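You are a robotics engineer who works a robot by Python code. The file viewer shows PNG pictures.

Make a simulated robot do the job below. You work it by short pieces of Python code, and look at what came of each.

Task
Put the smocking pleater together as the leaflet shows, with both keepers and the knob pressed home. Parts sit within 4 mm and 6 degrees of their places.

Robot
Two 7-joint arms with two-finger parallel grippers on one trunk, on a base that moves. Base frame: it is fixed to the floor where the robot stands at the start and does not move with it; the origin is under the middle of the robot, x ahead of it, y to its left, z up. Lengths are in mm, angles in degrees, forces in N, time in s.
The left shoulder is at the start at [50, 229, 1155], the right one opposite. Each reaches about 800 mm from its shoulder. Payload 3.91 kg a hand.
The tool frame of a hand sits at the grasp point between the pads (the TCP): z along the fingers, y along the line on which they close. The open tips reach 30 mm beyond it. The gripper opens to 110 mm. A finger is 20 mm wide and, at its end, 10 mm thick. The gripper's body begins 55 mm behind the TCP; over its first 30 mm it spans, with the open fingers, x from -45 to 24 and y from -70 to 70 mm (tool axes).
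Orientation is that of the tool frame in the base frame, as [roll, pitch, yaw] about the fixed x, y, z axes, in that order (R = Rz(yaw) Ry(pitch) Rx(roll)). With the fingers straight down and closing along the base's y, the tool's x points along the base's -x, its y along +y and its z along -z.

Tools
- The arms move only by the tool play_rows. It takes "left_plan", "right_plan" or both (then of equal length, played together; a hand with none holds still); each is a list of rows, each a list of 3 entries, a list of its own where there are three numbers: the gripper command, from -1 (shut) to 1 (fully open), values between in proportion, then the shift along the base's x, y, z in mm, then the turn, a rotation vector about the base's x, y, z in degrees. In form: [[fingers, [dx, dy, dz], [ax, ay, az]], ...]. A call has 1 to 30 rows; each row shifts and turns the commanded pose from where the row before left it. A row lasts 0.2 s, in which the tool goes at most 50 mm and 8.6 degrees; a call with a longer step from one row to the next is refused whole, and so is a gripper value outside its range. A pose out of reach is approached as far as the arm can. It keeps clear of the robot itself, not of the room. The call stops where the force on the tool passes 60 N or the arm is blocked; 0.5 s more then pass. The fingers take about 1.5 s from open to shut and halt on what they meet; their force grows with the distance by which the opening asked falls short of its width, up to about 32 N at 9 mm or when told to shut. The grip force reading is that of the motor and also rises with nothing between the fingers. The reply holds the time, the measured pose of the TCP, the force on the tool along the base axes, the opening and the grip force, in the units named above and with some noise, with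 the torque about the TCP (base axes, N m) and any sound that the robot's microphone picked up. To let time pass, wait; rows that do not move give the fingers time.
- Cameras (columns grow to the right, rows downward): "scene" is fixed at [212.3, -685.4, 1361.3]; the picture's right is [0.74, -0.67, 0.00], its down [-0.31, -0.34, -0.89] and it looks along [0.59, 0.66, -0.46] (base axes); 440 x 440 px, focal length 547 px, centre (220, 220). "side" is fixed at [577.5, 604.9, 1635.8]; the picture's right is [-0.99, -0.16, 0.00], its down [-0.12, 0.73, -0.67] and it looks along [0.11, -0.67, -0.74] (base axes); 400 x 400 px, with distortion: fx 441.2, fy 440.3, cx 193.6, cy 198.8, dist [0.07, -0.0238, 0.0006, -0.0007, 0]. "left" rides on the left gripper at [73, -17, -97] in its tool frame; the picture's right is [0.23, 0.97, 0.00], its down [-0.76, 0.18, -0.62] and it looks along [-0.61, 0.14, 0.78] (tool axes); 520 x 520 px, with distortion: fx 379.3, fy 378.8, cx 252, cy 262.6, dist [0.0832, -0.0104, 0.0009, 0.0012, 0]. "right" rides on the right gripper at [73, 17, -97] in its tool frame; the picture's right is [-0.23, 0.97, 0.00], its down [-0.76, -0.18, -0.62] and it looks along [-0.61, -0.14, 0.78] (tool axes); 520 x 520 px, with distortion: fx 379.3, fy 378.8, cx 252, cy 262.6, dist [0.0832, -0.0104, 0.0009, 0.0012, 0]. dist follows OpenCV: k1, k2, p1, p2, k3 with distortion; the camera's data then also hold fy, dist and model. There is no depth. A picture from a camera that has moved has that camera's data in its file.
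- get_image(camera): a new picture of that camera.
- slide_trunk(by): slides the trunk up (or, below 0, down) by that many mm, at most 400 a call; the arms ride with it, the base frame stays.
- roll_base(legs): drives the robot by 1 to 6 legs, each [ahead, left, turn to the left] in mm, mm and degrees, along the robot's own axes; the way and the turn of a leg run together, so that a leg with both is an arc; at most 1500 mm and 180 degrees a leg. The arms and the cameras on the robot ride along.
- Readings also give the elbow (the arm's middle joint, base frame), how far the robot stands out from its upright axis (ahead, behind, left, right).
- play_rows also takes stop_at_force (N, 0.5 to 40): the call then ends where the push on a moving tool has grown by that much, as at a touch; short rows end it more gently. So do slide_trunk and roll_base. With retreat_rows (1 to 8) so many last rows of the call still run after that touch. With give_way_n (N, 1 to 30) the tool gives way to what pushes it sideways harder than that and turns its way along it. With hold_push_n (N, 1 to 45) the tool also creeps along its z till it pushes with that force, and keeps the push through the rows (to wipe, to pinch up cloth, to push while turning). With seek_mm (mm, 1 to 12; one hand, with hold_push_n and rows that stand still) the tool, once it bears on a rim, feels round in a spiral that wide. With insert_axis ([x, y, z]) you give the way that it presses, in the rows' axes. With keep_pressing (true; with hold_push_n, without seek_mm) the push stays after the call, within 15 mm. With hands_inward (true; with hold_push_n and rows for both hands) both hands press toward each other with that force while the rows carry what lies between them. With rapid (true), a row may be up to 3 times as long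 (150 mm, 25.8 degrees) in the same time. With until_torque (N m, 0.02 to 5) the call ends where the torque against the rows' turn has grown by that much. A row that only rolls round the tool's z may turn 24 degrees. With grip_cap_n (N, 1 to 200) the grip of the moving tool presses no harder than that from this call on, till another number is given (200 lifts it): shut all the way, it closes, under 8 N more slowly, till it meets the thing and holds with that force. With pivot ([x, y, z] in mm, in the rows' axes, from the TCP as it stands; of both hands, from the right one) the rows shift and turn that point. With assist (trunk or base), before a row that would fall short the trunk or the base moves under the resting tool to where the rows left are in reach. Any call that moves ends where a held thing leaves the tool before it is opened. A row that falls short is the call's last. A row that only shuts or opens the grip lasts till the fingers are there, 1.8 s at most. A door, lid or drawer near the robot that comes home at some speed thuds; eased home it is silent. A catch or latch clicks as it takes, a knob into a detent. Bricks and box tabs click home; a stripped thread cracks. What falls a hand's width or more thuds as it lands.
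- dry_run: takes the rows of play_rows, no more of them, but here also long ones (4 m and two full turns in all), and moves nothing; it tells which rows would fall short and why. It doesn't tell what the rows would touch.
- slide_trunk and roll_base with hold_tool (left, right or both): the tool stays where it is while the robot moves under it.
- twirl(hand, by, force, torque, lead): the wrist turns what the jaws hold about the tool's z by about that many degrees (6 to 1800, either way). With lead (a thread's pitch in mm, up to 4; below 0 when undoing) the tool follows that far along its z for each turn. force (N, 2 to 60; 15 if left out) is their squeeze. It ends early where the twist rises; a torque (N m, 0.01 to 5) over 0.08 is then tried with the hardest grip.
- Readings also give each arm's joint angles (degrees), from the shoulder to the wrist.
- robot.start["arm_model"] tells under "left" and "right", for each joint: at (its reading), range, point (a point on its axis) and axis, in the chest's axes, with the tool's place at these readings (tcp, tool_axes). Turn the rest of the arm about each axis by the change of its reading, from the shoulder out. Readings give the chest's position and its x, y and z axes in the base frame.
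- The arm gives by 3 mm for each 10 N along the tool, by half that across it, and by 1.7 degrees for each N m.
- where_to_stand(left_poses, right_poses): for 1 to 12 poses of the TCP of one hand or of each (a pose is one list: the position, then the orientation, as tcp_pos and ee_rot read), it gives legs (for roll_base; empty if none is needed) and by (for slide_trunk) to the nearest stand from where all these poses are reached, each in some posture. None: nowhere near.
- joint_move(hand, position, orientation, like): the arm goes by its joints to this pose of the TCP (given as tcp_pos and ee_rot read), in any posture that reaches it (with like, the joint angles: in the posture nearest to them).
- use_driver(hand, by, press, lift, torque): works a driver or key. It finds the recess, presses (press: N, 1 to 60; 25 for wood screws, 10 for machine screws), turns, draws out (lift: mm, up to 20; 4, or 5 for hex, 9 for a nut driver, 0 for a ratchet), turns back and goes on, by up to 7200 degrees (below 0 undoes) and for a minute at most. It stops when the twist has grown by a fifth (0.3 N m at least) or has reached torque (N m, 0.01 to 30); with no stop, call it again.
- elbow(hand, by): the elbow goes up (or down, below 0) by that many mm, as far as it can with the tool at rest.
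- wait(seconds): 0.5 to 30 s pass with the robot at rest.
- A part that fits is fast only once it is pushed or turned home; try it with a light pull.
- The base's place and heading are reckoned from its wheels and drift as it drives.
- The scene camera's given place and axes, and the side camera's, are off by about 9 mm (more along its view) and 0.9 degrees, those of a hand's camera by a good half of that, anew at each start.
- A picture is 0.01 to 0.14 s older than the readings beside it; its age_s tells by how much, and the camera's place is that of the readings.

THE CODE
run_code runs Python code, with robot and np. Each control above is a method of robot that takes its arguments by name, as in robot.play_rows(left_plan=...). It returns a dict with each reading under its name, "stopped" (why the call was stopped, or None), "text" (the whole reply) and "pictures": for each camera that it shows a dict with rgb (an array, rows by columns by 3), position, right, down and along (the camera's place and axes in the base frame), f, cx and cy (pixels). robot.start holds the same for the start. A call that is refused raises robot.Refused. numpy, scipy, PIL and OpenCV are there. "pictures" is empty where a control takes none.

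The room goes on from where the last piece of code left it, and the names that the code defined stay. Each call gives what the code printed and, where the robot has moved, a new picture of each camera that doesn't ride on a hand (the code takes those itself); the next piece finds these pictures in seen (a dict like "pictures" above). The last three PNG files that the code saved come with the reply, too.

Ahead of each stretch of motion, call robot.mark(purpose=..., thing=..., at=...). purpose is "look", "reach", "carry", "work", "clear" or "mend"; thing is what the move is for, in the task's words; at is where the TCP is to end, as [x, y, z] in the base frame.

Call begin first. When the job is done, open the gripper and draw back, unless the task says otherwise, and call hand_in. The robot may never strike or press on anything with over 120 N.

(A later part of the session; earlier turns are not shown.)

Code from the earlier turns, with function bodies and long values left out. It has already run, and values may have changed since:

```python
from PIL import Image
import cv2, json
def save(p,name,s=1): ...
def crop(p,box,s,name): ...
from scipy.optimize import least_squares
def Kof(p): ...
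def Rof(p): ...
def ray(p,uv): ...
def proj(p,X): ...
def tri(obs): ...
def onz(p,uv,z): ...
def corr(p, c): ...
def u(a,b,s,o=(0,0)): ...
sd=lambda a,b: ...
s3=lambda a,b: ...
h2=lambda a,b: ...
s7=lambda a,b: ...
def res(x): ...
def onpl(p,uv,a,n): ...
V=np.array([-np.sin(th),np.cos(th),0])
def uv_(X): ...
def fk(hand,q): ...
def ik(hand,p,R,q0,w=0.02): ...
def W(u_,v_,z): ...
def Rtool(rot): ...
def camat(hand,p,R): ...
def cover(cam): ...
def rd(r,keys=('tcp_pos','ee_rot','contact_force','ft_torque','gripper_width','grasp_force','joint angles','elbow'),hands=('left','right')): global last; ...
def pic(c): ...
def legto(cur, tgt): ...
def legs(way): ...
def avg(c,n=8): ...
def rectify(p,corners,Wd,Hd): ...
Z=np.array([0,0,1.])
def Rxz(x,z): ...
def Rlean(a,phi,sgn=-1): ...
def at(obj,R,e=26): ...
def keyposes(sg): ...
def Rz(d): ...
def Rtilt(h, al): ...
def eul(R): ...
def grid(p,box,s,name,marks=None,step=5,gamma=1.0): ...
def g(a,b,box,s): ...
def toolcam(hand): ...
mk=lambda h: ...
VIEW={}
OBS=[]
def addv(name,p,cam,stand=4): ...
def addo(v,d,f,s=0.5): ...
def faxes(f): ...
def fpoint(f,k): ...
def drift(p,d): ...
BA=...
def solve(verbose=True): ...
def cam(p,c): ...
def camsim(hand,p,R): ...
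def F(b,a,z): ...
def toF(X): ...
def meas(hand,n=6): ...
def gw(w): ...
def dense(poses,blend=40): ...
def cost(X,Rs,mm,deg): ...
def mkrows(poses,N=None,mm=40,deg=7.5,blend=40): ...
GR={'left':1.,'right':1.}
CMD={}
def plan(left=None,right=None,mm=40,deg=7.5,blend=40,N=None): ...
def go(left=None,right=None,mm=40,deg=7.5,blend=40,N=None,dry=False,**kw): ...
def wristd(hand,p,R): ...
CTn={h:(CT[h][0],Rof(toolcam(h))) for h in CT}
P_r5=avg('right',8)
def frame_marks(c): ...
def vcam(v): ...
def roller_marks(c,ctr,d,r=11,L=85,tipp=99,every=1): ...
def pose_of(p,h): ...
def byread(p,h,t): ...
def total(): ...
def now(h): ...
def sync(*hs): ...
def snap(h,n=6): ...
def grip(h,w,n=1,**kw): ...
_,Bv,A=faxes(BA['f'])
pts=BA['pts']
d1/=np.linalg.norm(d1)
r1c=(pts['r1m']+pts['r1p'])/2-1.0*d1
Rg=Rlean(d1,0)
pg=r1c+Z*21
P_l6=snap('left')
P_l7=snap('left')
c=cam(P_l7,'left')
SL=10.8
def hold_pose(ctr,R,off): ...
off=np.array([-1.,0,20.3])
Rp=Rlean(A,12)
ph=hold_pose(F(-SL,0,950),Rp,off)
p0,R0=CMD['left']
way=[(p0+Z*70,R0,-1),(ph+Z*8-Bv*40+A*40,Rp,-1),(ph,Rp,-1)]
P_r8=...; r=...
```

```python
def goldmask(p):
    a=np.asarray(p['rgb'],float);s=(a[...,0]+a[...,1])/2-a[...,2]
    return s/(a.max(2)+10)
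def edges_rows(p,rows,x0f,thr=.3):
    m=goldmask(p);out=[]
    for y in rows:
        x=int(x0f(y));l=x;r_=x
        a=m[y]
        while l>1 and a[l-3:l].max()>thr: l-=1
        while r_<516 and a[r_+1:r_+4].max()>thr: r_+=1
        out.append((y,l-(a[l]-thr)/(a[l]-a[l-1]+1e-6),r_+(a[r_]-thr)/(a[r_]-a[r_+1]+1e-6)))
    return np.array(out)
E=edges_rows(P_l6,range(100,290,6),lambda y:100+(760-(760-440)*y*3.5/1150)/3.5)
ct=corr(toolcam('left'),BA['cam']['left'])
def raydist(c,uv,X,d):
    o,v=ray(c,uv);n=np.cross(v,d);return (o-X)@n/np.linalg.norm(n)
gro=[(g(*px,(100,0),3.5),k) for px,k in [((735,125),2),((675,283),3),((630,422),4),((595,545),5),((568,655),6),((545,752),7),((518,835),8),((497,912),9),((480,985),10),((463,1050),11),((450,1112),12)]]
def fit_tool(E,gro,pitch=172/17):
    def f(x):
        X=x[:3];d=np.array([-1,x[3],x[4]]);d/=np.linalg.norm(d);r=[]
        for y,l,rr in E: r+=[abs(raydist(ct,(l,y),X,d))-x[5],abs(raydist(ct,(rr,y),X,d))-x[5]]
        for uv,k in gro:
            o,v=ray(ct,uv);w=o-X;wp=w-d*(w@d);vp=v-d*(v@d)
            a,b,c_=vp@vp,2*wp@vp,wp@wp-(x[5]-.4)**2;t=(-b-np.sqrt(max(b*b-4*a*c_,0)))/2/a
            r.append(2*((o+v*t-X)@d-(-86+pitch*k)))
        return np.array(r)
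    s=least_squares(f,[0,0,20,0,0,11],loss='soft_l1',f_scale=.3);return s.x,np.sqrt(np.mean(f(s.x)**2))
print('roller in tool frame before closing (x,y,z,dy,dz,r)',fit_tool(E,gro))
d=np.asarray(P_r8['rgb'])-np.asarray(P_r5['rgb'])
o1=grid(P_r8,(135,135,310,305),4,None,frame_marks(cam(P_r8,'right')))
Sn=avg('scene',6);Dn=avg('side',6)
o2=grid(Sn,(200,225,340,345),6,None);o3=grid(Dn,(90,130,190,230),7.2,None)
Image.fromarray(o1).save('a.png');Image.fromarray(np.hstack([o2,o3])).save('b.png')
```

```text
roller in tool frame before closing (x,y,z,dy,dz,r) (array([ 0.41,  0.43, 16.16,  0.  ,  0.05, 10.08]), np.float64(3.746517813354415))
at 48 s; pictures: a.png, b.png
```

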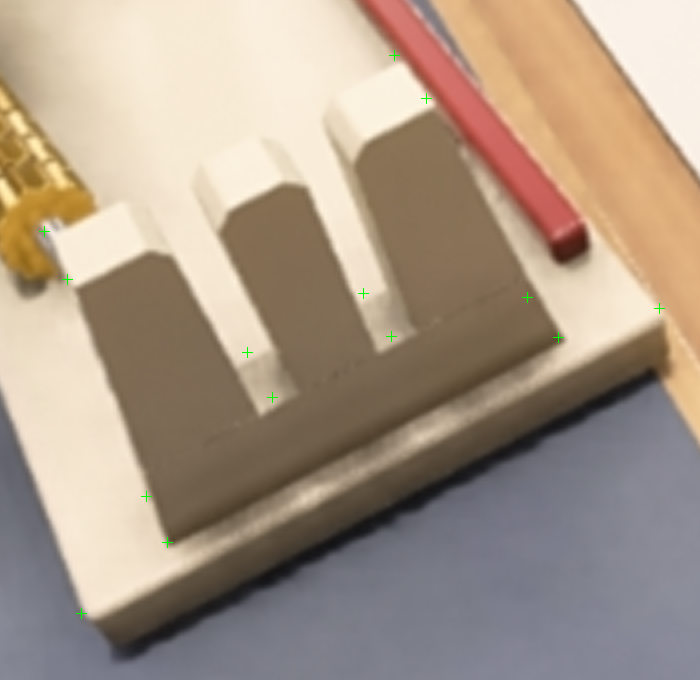

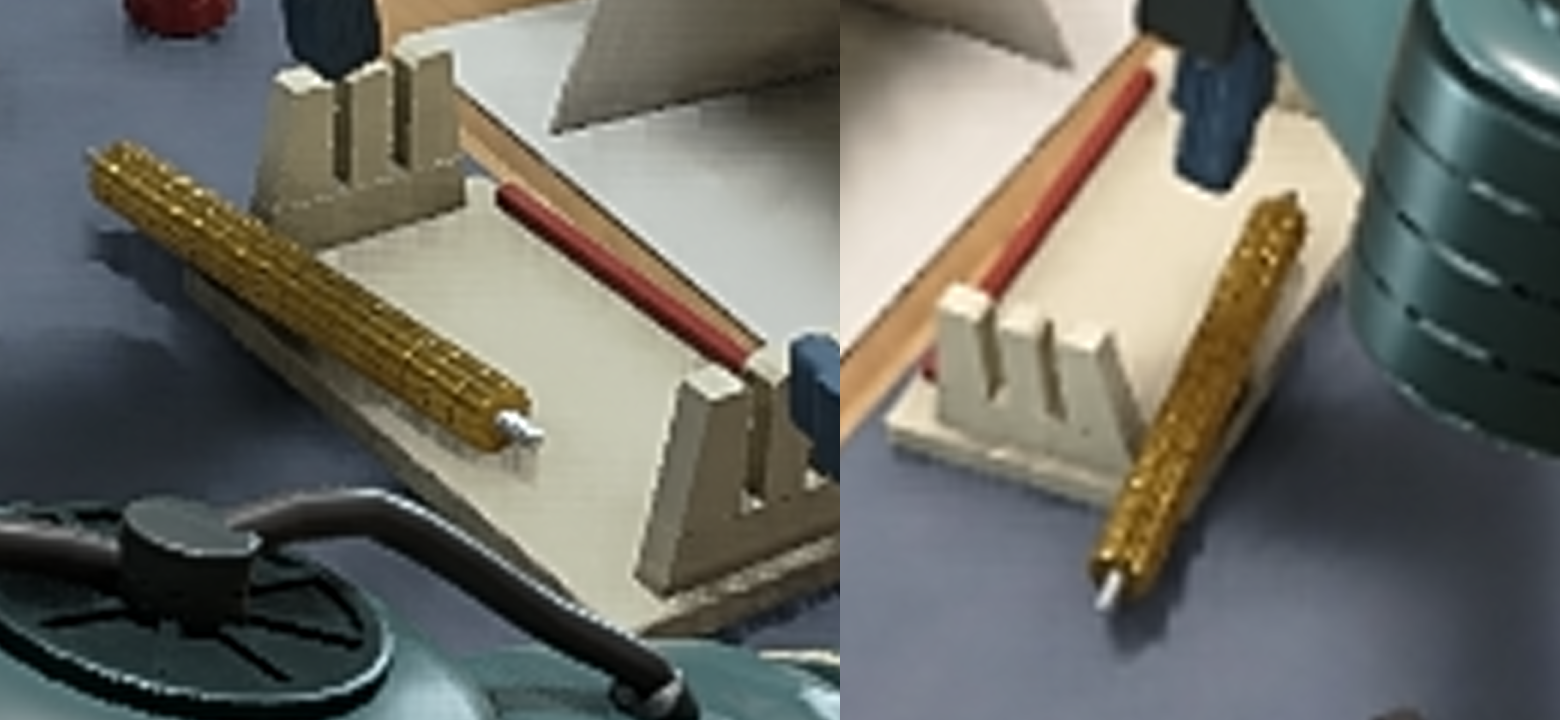

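```python
def track(pa,pb,uvs,w=9):
    A_=cv2.cvtColor(np.uint8(pa['rgb']),cv2.COLOR_RGB2GRAY);B_=cv2.cvtColor(np.uint8(pb['rgb']),cv2.COLOR_RGB2GRAY)
    p0=np.float32(uvs).reshape(-1,1,2);p1,st,er=cv2.calcOpticalFlowPyrLK(A_,B_,p0,None,winSize=(2*w+1,2*w+1),maxLevel=1)
    return p1[:,0].astype(float),er[:,0]
P_r8b=snap('right');P_l8b=snap('left')
o5=[(k,uv) for v,k,uv,_ in OBS if v=='r5']
p1,er=track(P_r5,P_r8b,[uv for _,uv in o5],7)
c5,c8=cam(VIEW['r5'][0],'right'),cam(P_r8b,'right')
for (k,uv),q,e in zip(o5,p1,er):
    X=BA['pts'][k] if k in BA['pts'] else fpoint(BA['f'],k)
    print(k,(q-uv).round(1),'expected from pose',(proj(c8,X)-proj(c5,X))[0].round(1),round(float(e),1))
print(last['right_tcp_pos'],last['right_ee_rot'],P_r8b['dpos'])
print(E.round(1)[::2])
```

```text
tNRo [0.4 2.3] expected from pose [-0.6  0.8] 30.8
tFRo [1.  1.8] expected from pose [-0.9  0.7] 3.9
tNRi [372.1 154.2] expected from pose [-0.6  0.8] 113.3
tFRi [1.1 2. ] expected from pose [-0.9  0.7] 3.5
fNRo [0.8 1.3] expected from pose [-0.6  0.6] 4.6
fFRo [0.8 1.3] expected from pose [-0.9  0.4] 3.0
pNR [1.  1.3] expected from pose [-0.5  0.6] 2.2
pFR [0.5 1.3] expected from pose [-1.   0.4] 2.6
sNRo [0.9 1.2] expected from pose [-0.7  0.6] 3.9
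sFRo [1.1 1.6] expected from pose [-0.8  0.5] 4.6
Rm [1.3 1.7] expected from pose [-0.7  0.8] 4.4
tNLi [0.3 0.7] expected from pose [-1.4  1. ] 6.6
tNLo [0.2 0.9] expected from pose [-1.4  1. ] 5.4
tFLi [0.2 1.1] expected from pose [-1.4  1. ] 4.9
tFLo [-0.   0.9] expected from pose [-1.4  1. ] 8.2
fNLi [23.5 77.6] expected from pose [-1.3  0.9] 13.0
fFLi [0.2 1. ] expected from pose [-1.3  0.8] 5.3
pNL [39.8 -3.6] expected from pose [-1.3  0.9] 35.9
pFL [0.1 0.8] expected from pose [-1.4  0.8] 2.3
sNLi [ 0.1 -0.1] expected from pose [-1.3  0.9] 9.6
sFLi [0.  0.9] expected from pose [-1.3  0.9] 3.3
Lm [0.3 1. ] expected from pose [-1.4  1. ] 3.6
r3m [-0.3  0.7] expected from pose [-1.7  1. ] 4.2
r4m [-0.3  0.9] expected from pose [-1.6  0.9] 4.7
knob [0.4 0.3] expected from pose [-1.7  0.9] 4.3
stL [-0.3  0.7] expected from pose [-1.7  0.8] 3.8
gLf [-0.2  0.8] expected from pose [-1.6  0.8] 2.9
gRf [0.4 1. ] expected from pose [-1.2  0.3] 3.4
stR [0.7 1. ] expected from pose [-1.1 -0.2] 3.0
kk4 [-0.6  0.4] expected from pose [-1.8  0.9] 3.0
[765.0, -385.9, 963.2] [-179.5, -74.0, 54.2] [-0.37  0.29  0.81]
[[100.  299.5 328.9]
 [112.  248.4 324.5]
 [124.  285.9 320.6]
 [136.  300.  315.8]
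 [148.  248.5 284.5]
 [160.  311.2 283.6]
 [172.  279.5 303. ]
 [184.  235.2 298.7]
 [196.  232.9 294.7]
 [208.  228.8 290.3]
 [220.  227.6 286.4]
 [232.  222.3 282.4]
 [244.  254.8 278.6]
 [256.  203.7 275.8]
 [268.  245.6 271.3]
 [280.  210.7 267.8]]
at 48 s; pictures: none, as the robot has not moved
```

```python
def edges_rows(p,rows,x0f,half=55):
    a=np.asarray(p['rgb'],float);m=cv2.GaussianBlur((a[...,0]-a[...,2])/(a.max(2)+25),(0,0),.6);out=[]
    for y in rows:
        x=int(x0f(y));s=m[y];l=x-half;r_=x+half
        while s[l]<.08 and l<x: l+=1
        while s[r_]<.08 and r_>x: r_-=1
        out.append((y,l-(s[l]-.08)/(s[l]-s[l-1]+1e-6),r_+(s[r_]-.08)/(s[r_]-s[r_+1]+1e-6)))
    return np.array(out)
E=edges_rows(P_l6,range(100,280,6),lambda y:100+(760-(760-440)*y*3.5/1150)/3.5,48)
print(E.round(1)[::3]);print(fit_tool(E,gro))
# fallen roller
Sc,Dc=cam(Sn,'scene'),cam(Dn,'side')
Xm,e=tri([(Sc,g(535,434,(200,225),6)),(Dc,g(1291-840,196,(90,130),7.2))]);print(toF(Xm),e)
Xp,e=tri([(Sc,g(92,153,(200,225),6)),(Dc,g(1104-840,604,(90,130),7.2))]);print(toF(Xp),e,np.linalg.norm(Xp-Xm))
grid(P_l8b,(100,0,380,280),4.5,'a.png',frame_marks(cam(P_l8b,'left')))
```

```text
[[100.  252.3 331.3]
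 [118.  248.1 323.8]
 [136.  244.6 317.5]
 [154.  240.1 310.6]
 [172.  236.6 304.6]
 [190.  232.1 298.2]
 [208.  227.4 292.1]
 [226.  222.8 286.9]
 [244.  217.8 280.7]
 [262.  213.5 274.9]]
(array([-0.57,  0.75, 18.31, -0.01,  0.02, 10.88]), np.float64(0.349276846081609))
[-31.48 -36.55 864.84] [0.5, 0.5]
[-55.05 158.57 863.87] [0.3, 0.3] 196.54104002892348
at 48 s; pictures: a.png
```

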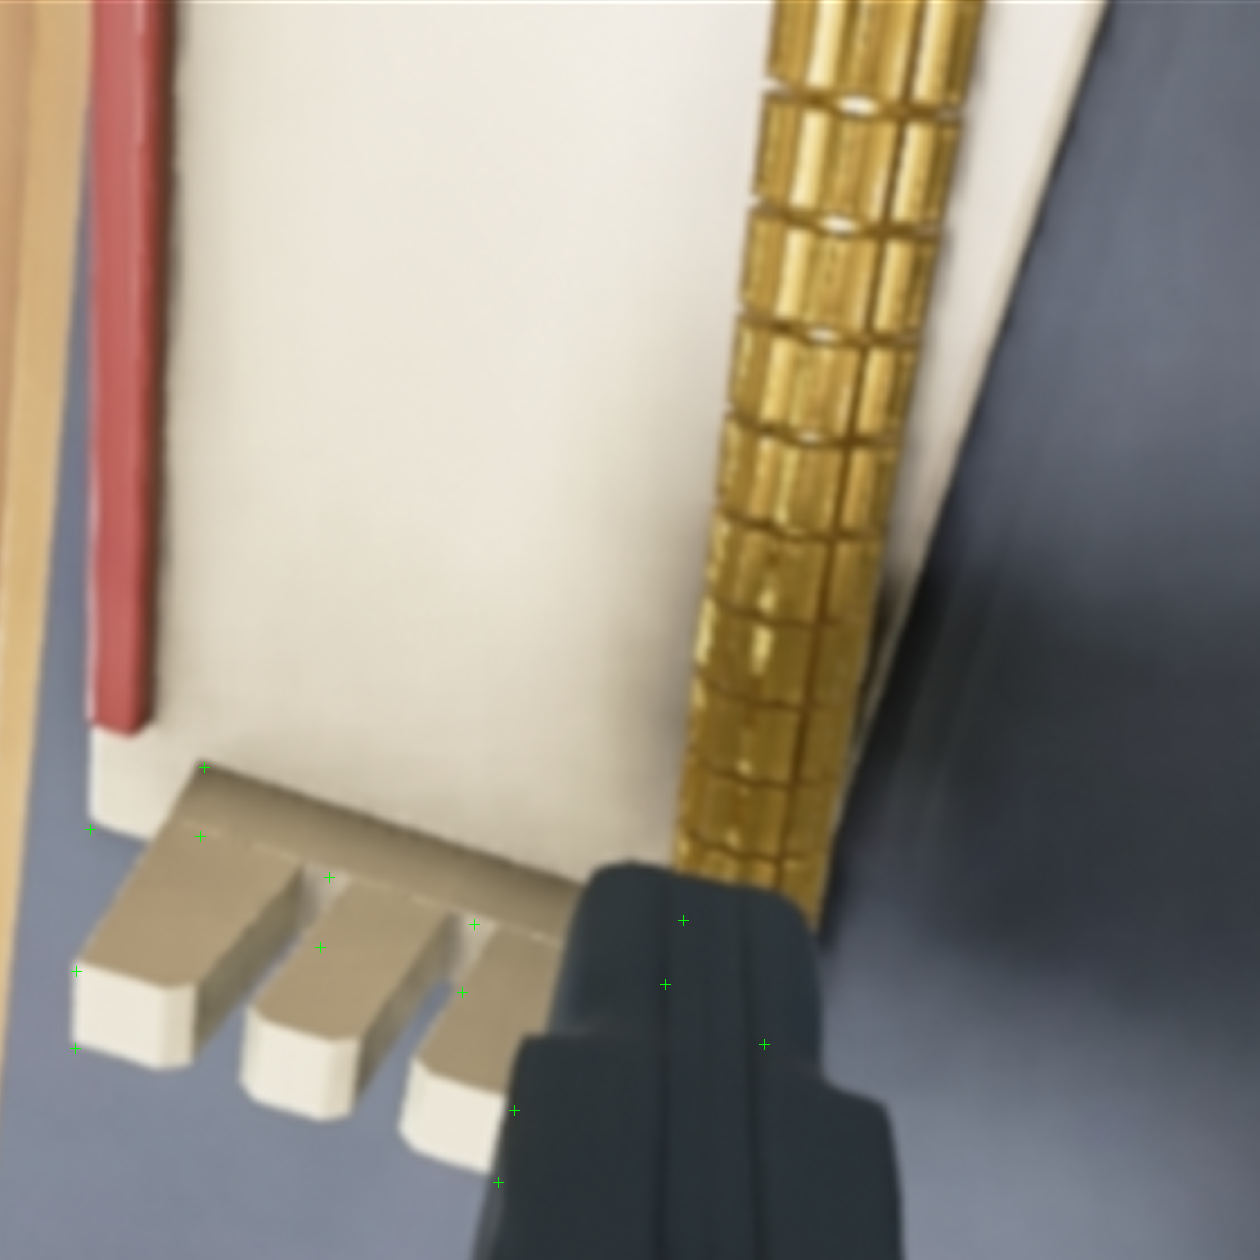

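```python
PITCH=172/17
def fit_roller(c,edges,grooves,X0,d0,r=10.9,wz=0.0,verbose=True):
    d0=d0/np.linalg.norm(d0);n1=np.cross(d0,Z if abs(d0[2])<.9 else V);n1/=np.linalg.norm(n1);n2=np.cross(n1,d0)
    er=[ray(c,uv) for uv in edges];gr=[ray(c,uv) for uv in grooves]
    def sg(X,d):
        out=[]
        for o,v in gr:
            w=o-X;wp=w-d*(w@d);vp=v-d*(v@d);a,b,c_=vp@vp,2*wp@vp,wp@wp-(r-.4)**2
            out.append((o+v*(-b-np.sqrt(max(b*b-4*a*c_,0)))/2/a-X)@d)
        return np.array(out)
    s0=(sg(X0,d0)+86)/PITCH;k=np.arange(len(gr))+np.round(np.mean(s0-np.arange(len(gr))))
    def un(x):
        d=d0+n1*x[3]+n2*x[4];return X0+x[:3],d/np.linalg.norm(d)
    def f(x):
        X,d=un(x);q=[abs((o-X)@np.cross(v,d))/np.linalg.norm(np.cross(v,d))-r for o,v in er]
        return np.r_[q,1.0*(sg(X,d)-(-86+PITCH*k)),wz*x[2],wz*x[4]*100]
    s=least_squares(f,np.zeros(5),loss='soft_l1',f_scale=.3)
    if verbose: print('rms',np.sqrt(np.mean(f(s.x)**2)).round(2),'first groove',k[0])
    return un(s.x)
gg=lambda L,box,s:[g(a,b,box,s) for a,b in L]
ed=gg([(773,10),(757,160),(742,290),(727,400),(713,510),(700,630),(687,740),(673,860),(982,10),(955,160),(934,290),(912,400),(893,500),(875,600),(855,710),(838,800),(823,890)],(100,0),4.5)
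gr=gg([(856,103),(840,223),(823,333),(807,436),(792,531),(778,619),(765,700),(755,780),(743,853)],(100,0),4.5)
X0=(Xm+Xp)/2;X0[2]=864;d0=Xp-Xm;d0[2]=0
for wz in (0,3):
    X,d=fit_roller(cam(P_l8b,'left'),ed,gr,X0,d0,wz=wz);print(toF(X),np.degrees(np.arctan2(d@Bv,d@A)),np.degrees(d[2]))
XF,dF=X,d
grid(P_r8b,(50,70,200,230),7,'a.png',roller_marks(cam(P_r8b,'right'),XF,dF,L=86,every=17.2))
```

```text
rms 0.24 first groove 1.0
[-43.74  60.95 862.44] -7.456334060802513 4.440200297980422
rms 0.32 first groove 1.0
[-43.66  59.22 863.99] -6.987398364849816 0.006265801226354935
at 48 s; pictures: a.png
```

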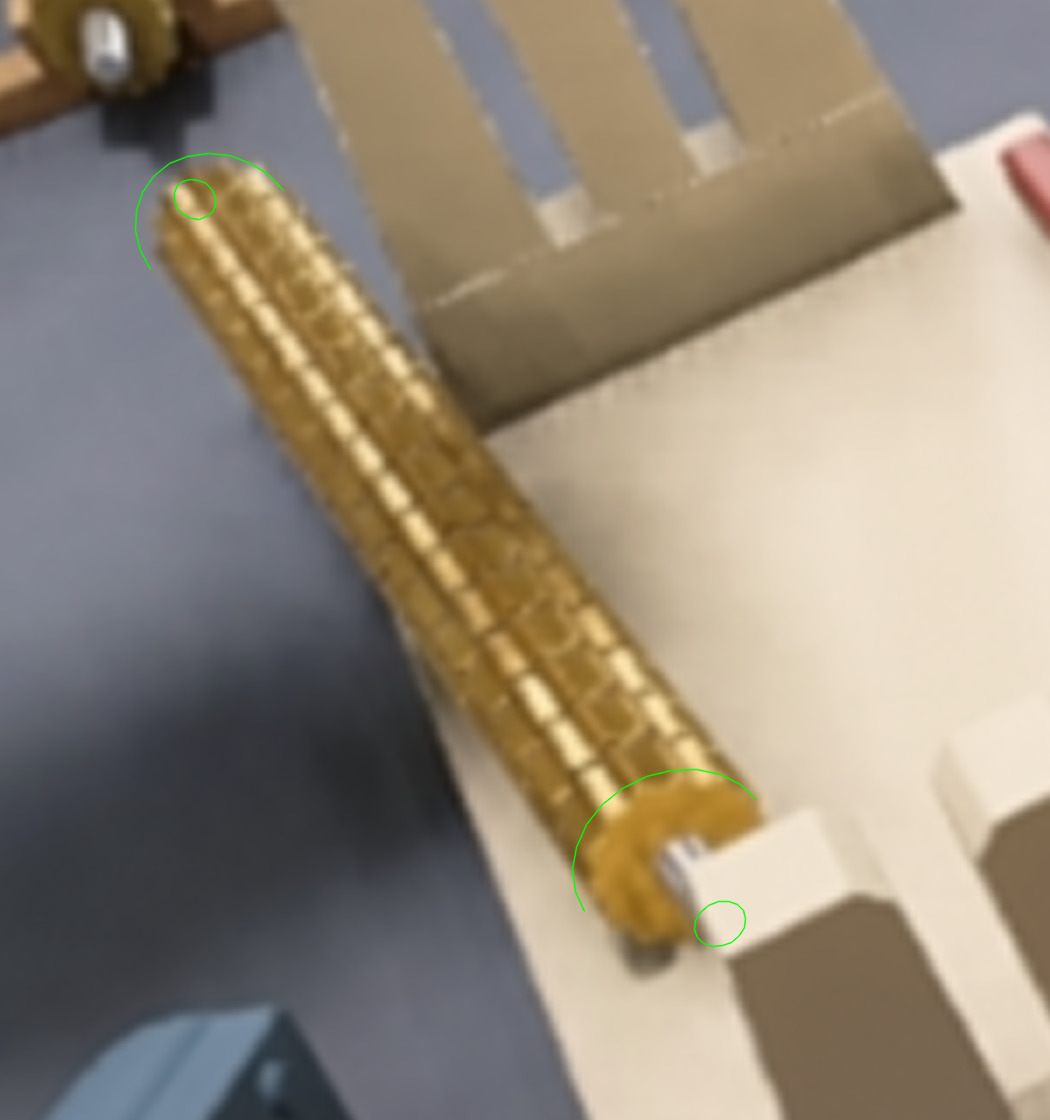

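```python
XF=F(-43.7,60,864);sync('left');GR['left']=-1
Rg=Rlean(dF*[1,1,0]/np.linalg.norm(dF[:2]),0);pg=XF+Z*(855+30-864)
robot.mark(purpose='mend',thing='fallen first roller',at=pg.round().tolist())
r=go(left=[(pg+Z*45,Rg,gw(40)),(pg+Z*4,Rg,gw(40))],mm=16,blend=20)
P_l9=snap('left');c=cam(P_l9,'left');P_r9=snap('right')
grid(P_l9,(100,0,420,360),3.5,'a.png',roller_marks(c,XF,dF,L=86));grid(P_r9,(0,20,260,260),5,'b.png')
```

```text
t 49.8 stopped None base [197.8, -7.8, -18.4] out [729.0, 295.0, 331.0, 436.0] chest [198.5, -8.6, 1159.4]
left {'tcp_pos': [785.7, -119.0, 887.8], 'ee_rot': [179.7, 0.3, -96.1], 'contact_force': [-0.3, -0.6, 0.0], 'ft_torque': [0.02, 0.03, 0.01], 'gripper_width': 39.3, 'grasp_force': 0.1, 'joint angles': [89.4, 9.0, -108.1, 51.3, -78.9, 75.9, -36.7], 'elbow': [624.3, 121.7, 1149.2]}
left off target [ 1.  -0.4 -1.2] [ 0.33  0.27 -0.24]
at 50 s; pictures: scene, side, a.png, b.png
```

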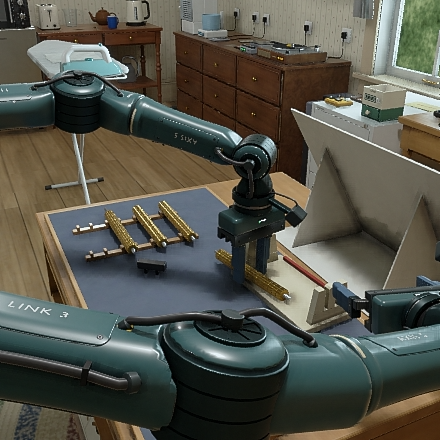

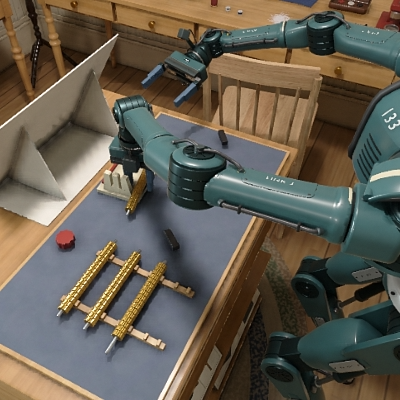

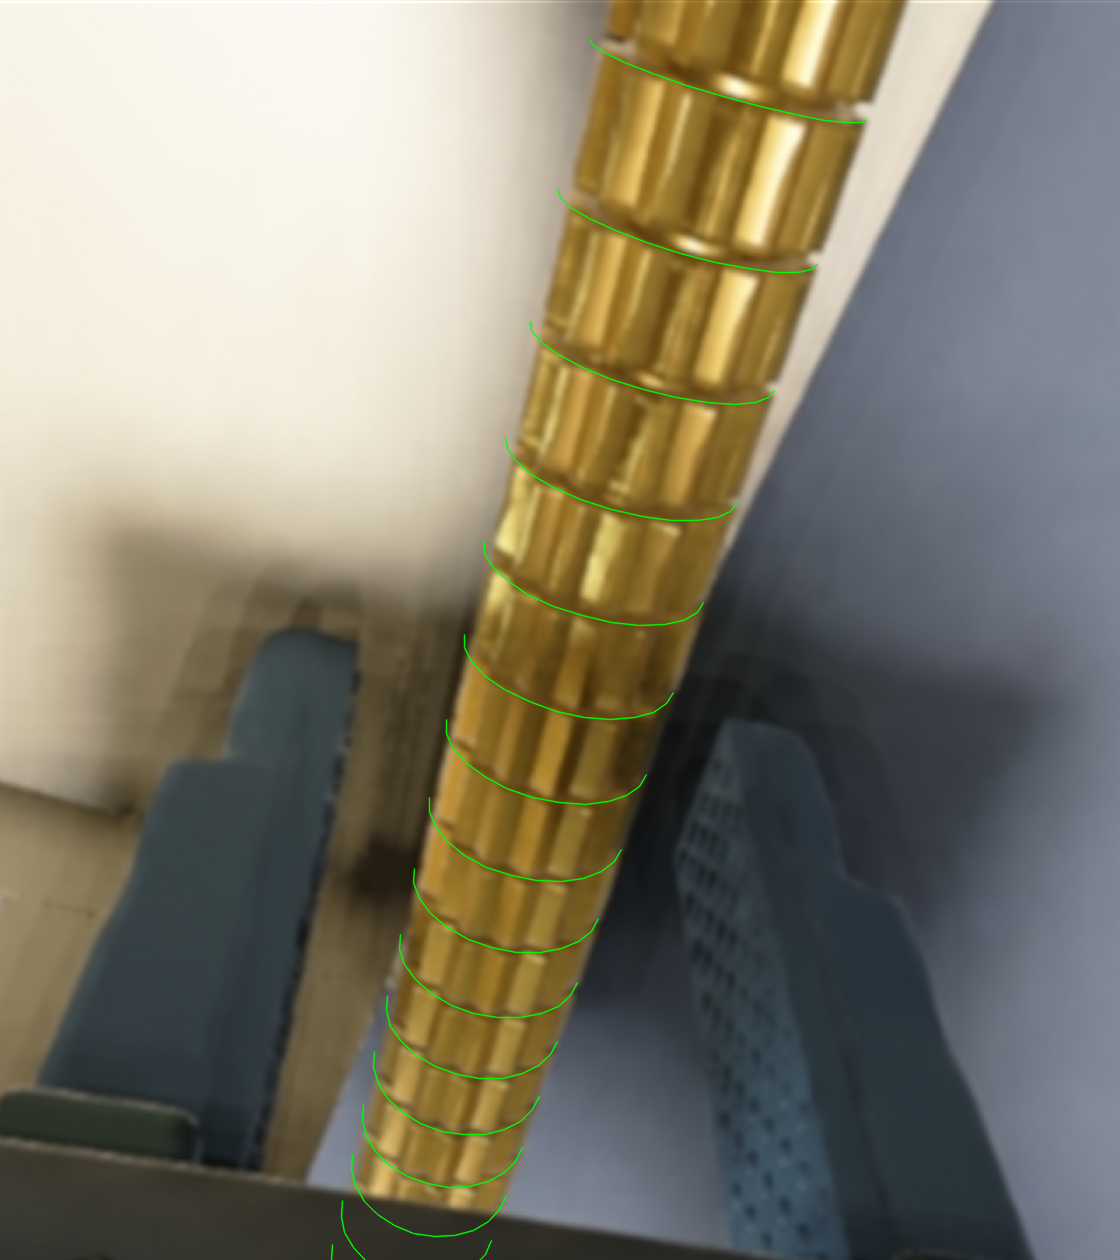

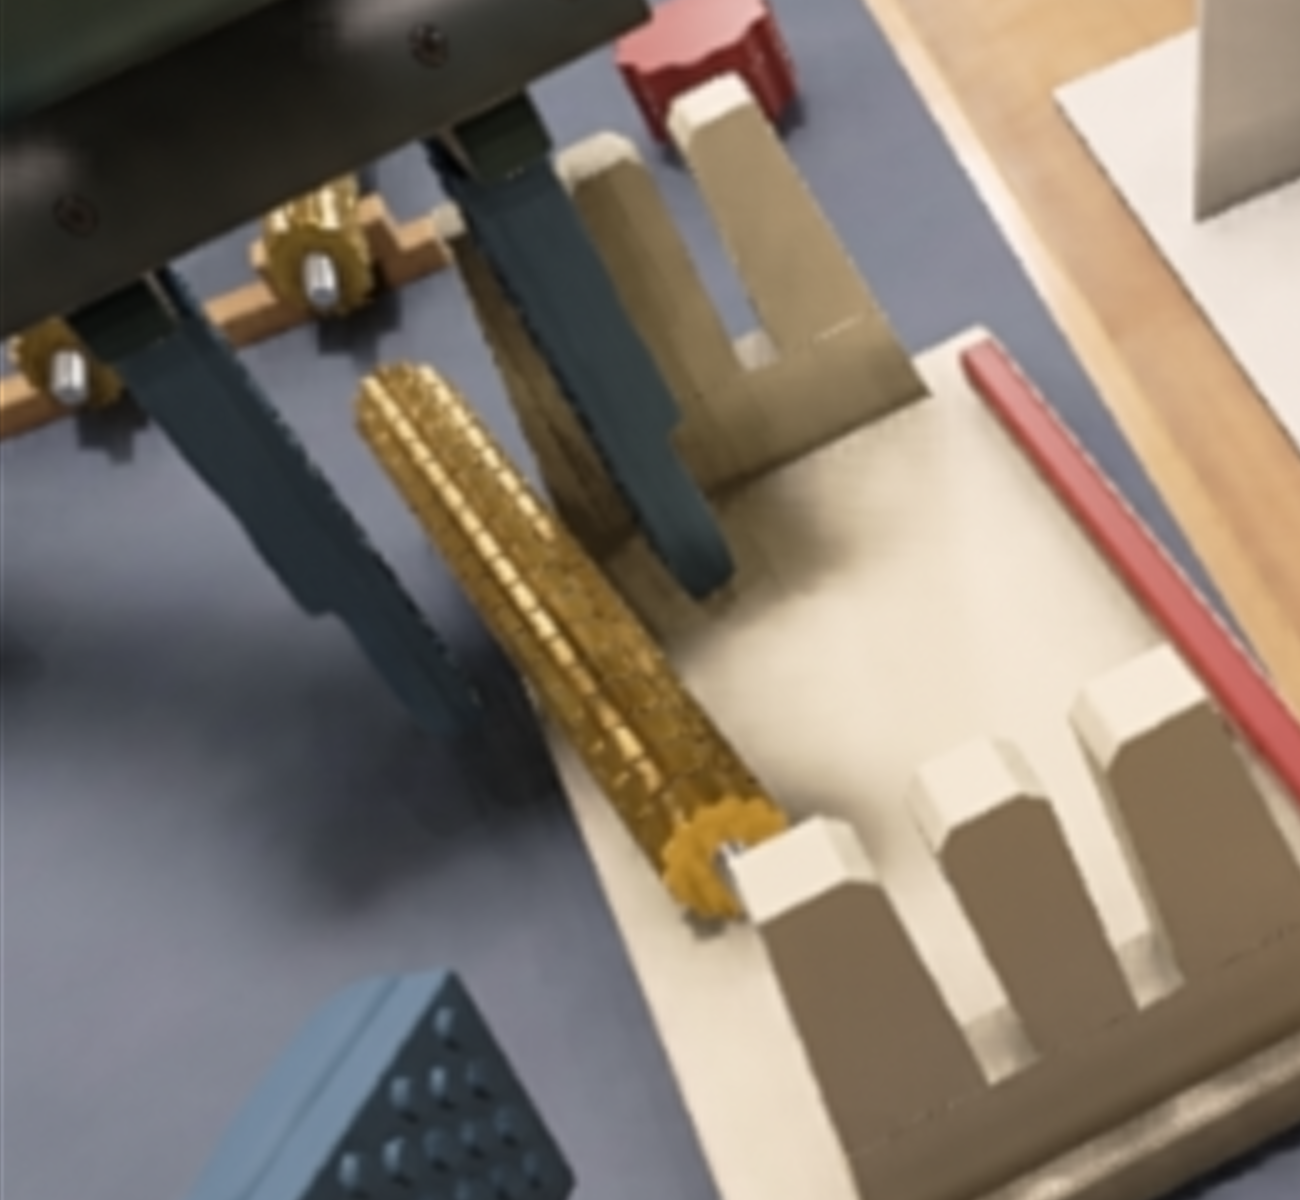

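```python
sh=-1.2*Bv
r=robot.play_rows(left_plan=[[gw(36),[sh[0],sh[1],-2],[0,0,0]]]+[[gw(36),[0,0,-1],[0,0,0]]]*8,stop_at_force=2.5);rd(r,hands=('left',));GR['left']=gw(36)
print(r['text'][:400])
```

```text
t 51.1 stopped stopped in row 4 (left hand): the force on the tool changed by as much as was asked; the commanded pose now lies on the row's line, as far along as the tool got base [197.7, -7.8, -18.4] out [729.0, 295.0, 332.0, 435.0] chest [198.5, -8.6, 1159.4]
left {'tcp_pos': [783.9, -117.1, 886.3], 'ee_rot': [179.8, 0.3, -96.1], 'contact_force': [0.7, 0.1, 1.1], 'ft_torque': [-0.02, -0.03, -0.01], 'gripper_width': 35.6, 'grasp_force': 0.1, 'joint angles': [89.3, 9.3, -108.2, 51.8, -79.0, 75.6, -36.4], 'elbow': [621.5, 120.6, 1148.2]}
t: 51.1
left_tcp_pos: [783.9, -117.1, 886.3]
left_ee_rot: [179.8, 0.3, -96.1]
left_contact_force: [0.7, 0.1, 1.1]
left_ft_torque: [-0.02, -0.03, -0.01]
left_gripper_width: 35.6
left_grasp_force: 0.1
left_joint angles: [89.3, 9.3, -108.2, 51.8, -79.0, 75.6, -36.4]
left_elbow: [621.5, 120.6, 1148.2]
right_tcp_pos: [765.0, -386.2, 963.2]
right_ee_rot: [-179.5, -74.0, 54.3]
right_contact_force: [-0.2,
at 51 s; pictures: scene, side
```

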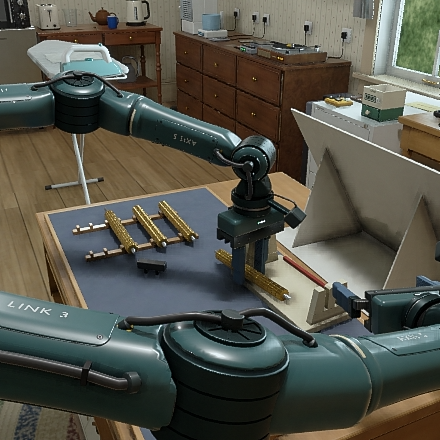

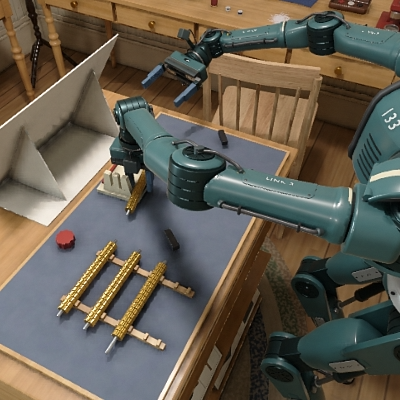

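```python
P_l10=snap('left',3)
r=grip('left',None)
P_l11=snap('left',3)
r=robot.play_rows(left_plan=[[-1,[0,0,4],[0,0,0]]]*2+[[-1,[0,0,0],[0,0,0]]]*3);rd(r,hands=('left',));print(r.get('left_mean force'))
P_l12=snap('left',3);P_r12=snap('right',3)
Image.fromarray(np.hstack([grid(p,(170,0,370,360),3,None) for p in (P_l10,P_l11,P_l12)])).save('a.png');grid(P_r12,(0,20,260,260),4,'b.png')
```

```text
t 51.8 stopped None base [197.8, -7.8, -18.4] out [729.0, 295.0, 332.0, 436.0] chest [198.5, -8.6, 1159.4]
left {'tcp_pos': [783.8, -117.2, 886.3], 'ee_rot': [179.8, 0.3, -96.1], 'contact_force': [-0.1, -0.6, -0.4], 'ft_torque': [0.01, -0.03, 0.02], 'gripper_width': 19.5, 'grasp_force': 32.2, 'joint angles': [89.3, 9.3, -108.2, 51.8, -79.0, 75.6, -36.4], 'elbow': [621.5, 120.6, 1148.2]}
t 52.9 stopped None base [197.7, -7.8, -18.4] out [729.0, 295.0, 334.0, 435.0] chest [198.9, -8.6, 1159.4]
left {'tcp_pos': [783.3, -118.1, 893.1], 'ee_rot': [179.7, 0.3, -96.1], 'contact_force': [-0.6, -0.7, -4.4], 'ft_torque': [0.04, -0.02, 0.01], 'gripper_width': 19.5, 'grasp_force': 31.6, 'joint angles': [90.1, 9.6, -107.9, 52.6, -78.9, 76.2, -36.0], 'elbow': [620.9, 125.9, 1153.8]}
[0.08, -0.15, -4.64]
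at 53 s; pictures: scene, side, a.png, b.png
```

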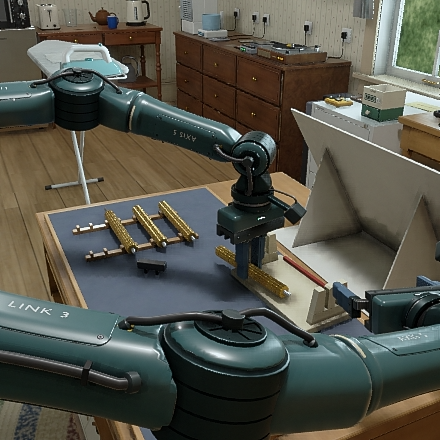

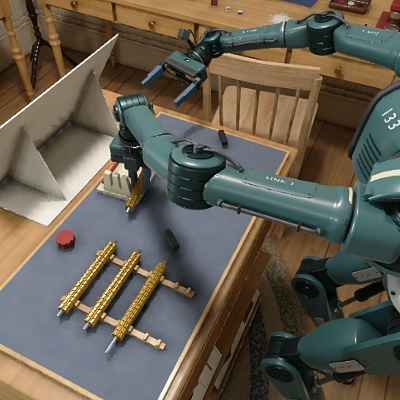

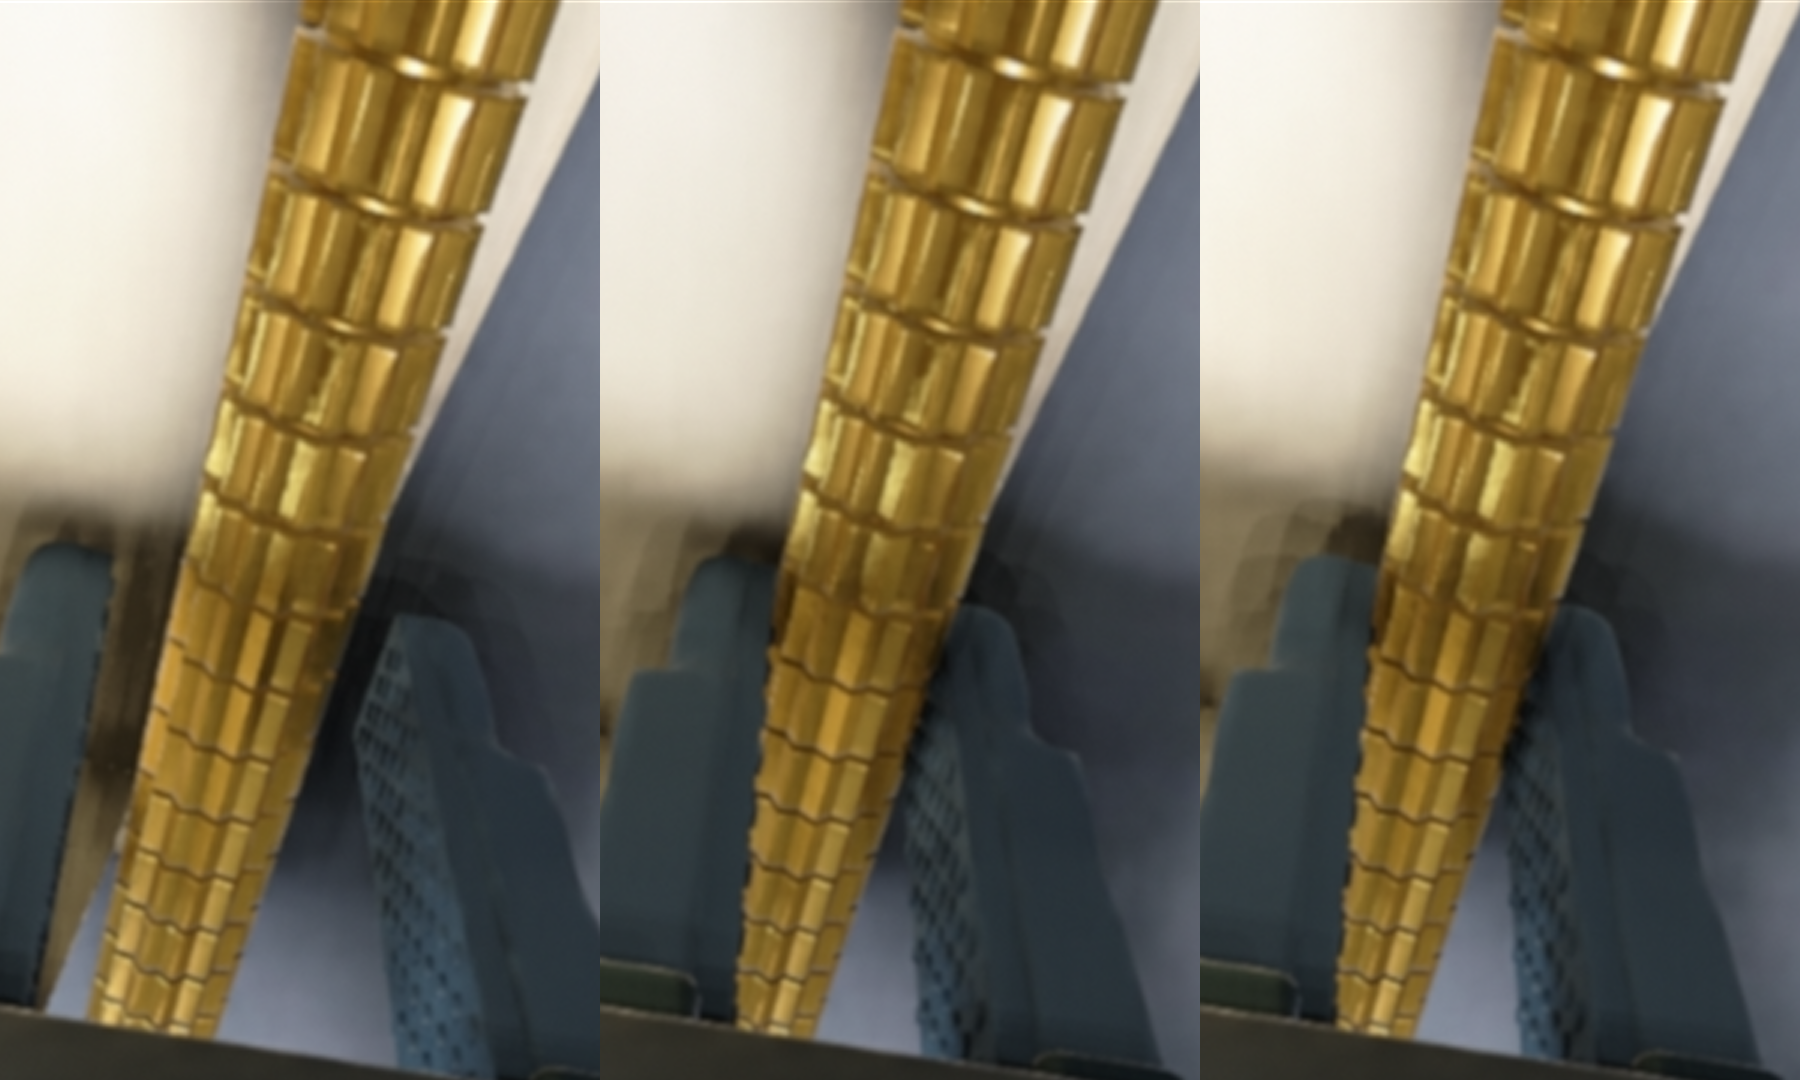

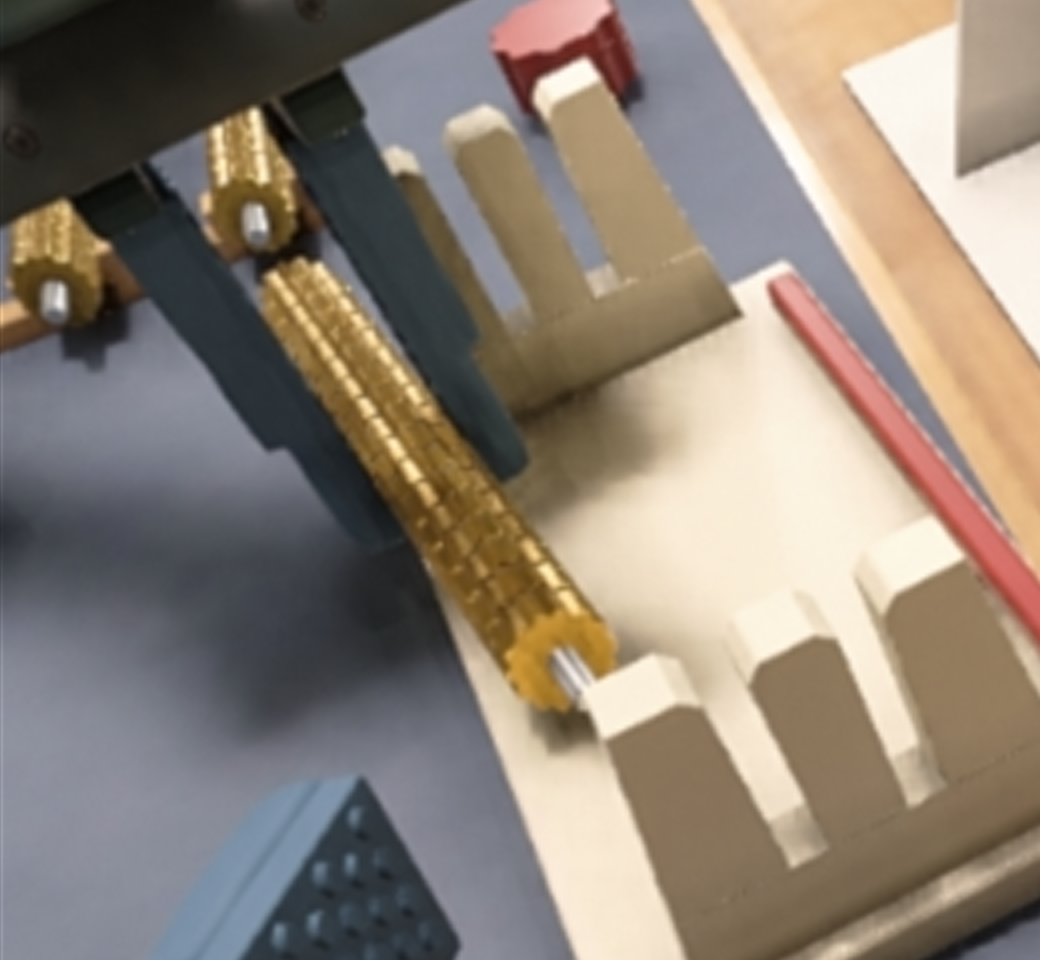

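```python
sync('left');p0,R0=CMD['left'];off=np.array([0,0,21.5])
Rp=Rlean(A,10);ph=hold_pose(F(-SL,0,932),Rp,off)
robot.mark(purpose='carry',thing='first plain roller',at=hold_pose(F(-SL,0,875),Rp,off).round().tolist())
r=go(left=[(np.r_[p0[:2],960],R0,-1),(ph,Rp,-1)],mm=13,deg=3,blend=14)
P_l13=snap('left',4);P_r13=snap('right',4)
Image.fromarray(np.hstack([grid(p,(150,0,390,360),3,None) for p in (P_l12,P_l13)])).save('a.png');grid(P_r13,(20,0,320,300),4.5,'b.png')
```

```text
t 55.6 stopped None base [197.8, -7.8, -18.4] out [729.0, 295.0, 295.0, 436.0] chest [198.9, -8.7, 1159.4]
left {'tcp_pos': [799.5, -183.0, 952.4], 'ee_rot': [-170.1, -0.2, -103.0], 'contact_force': [-0.2, 0.2, -4.6], 'ft_torque': [0.01, 0.01, 0.04], 'gripper_width': 19.5, 'grasp_force': 32.2, 'joint angles': [94.5, 0.3, -106.4, 44.3, -82.6, 75.2, -40.4], 'elbow': [604.2, 78.6, 1178.2]}
left off target [-0.3  0.6 -0.8] [-0.17  0.14 -0.15]
at 56 s; pictures: scene, side, a.png, b.png
```

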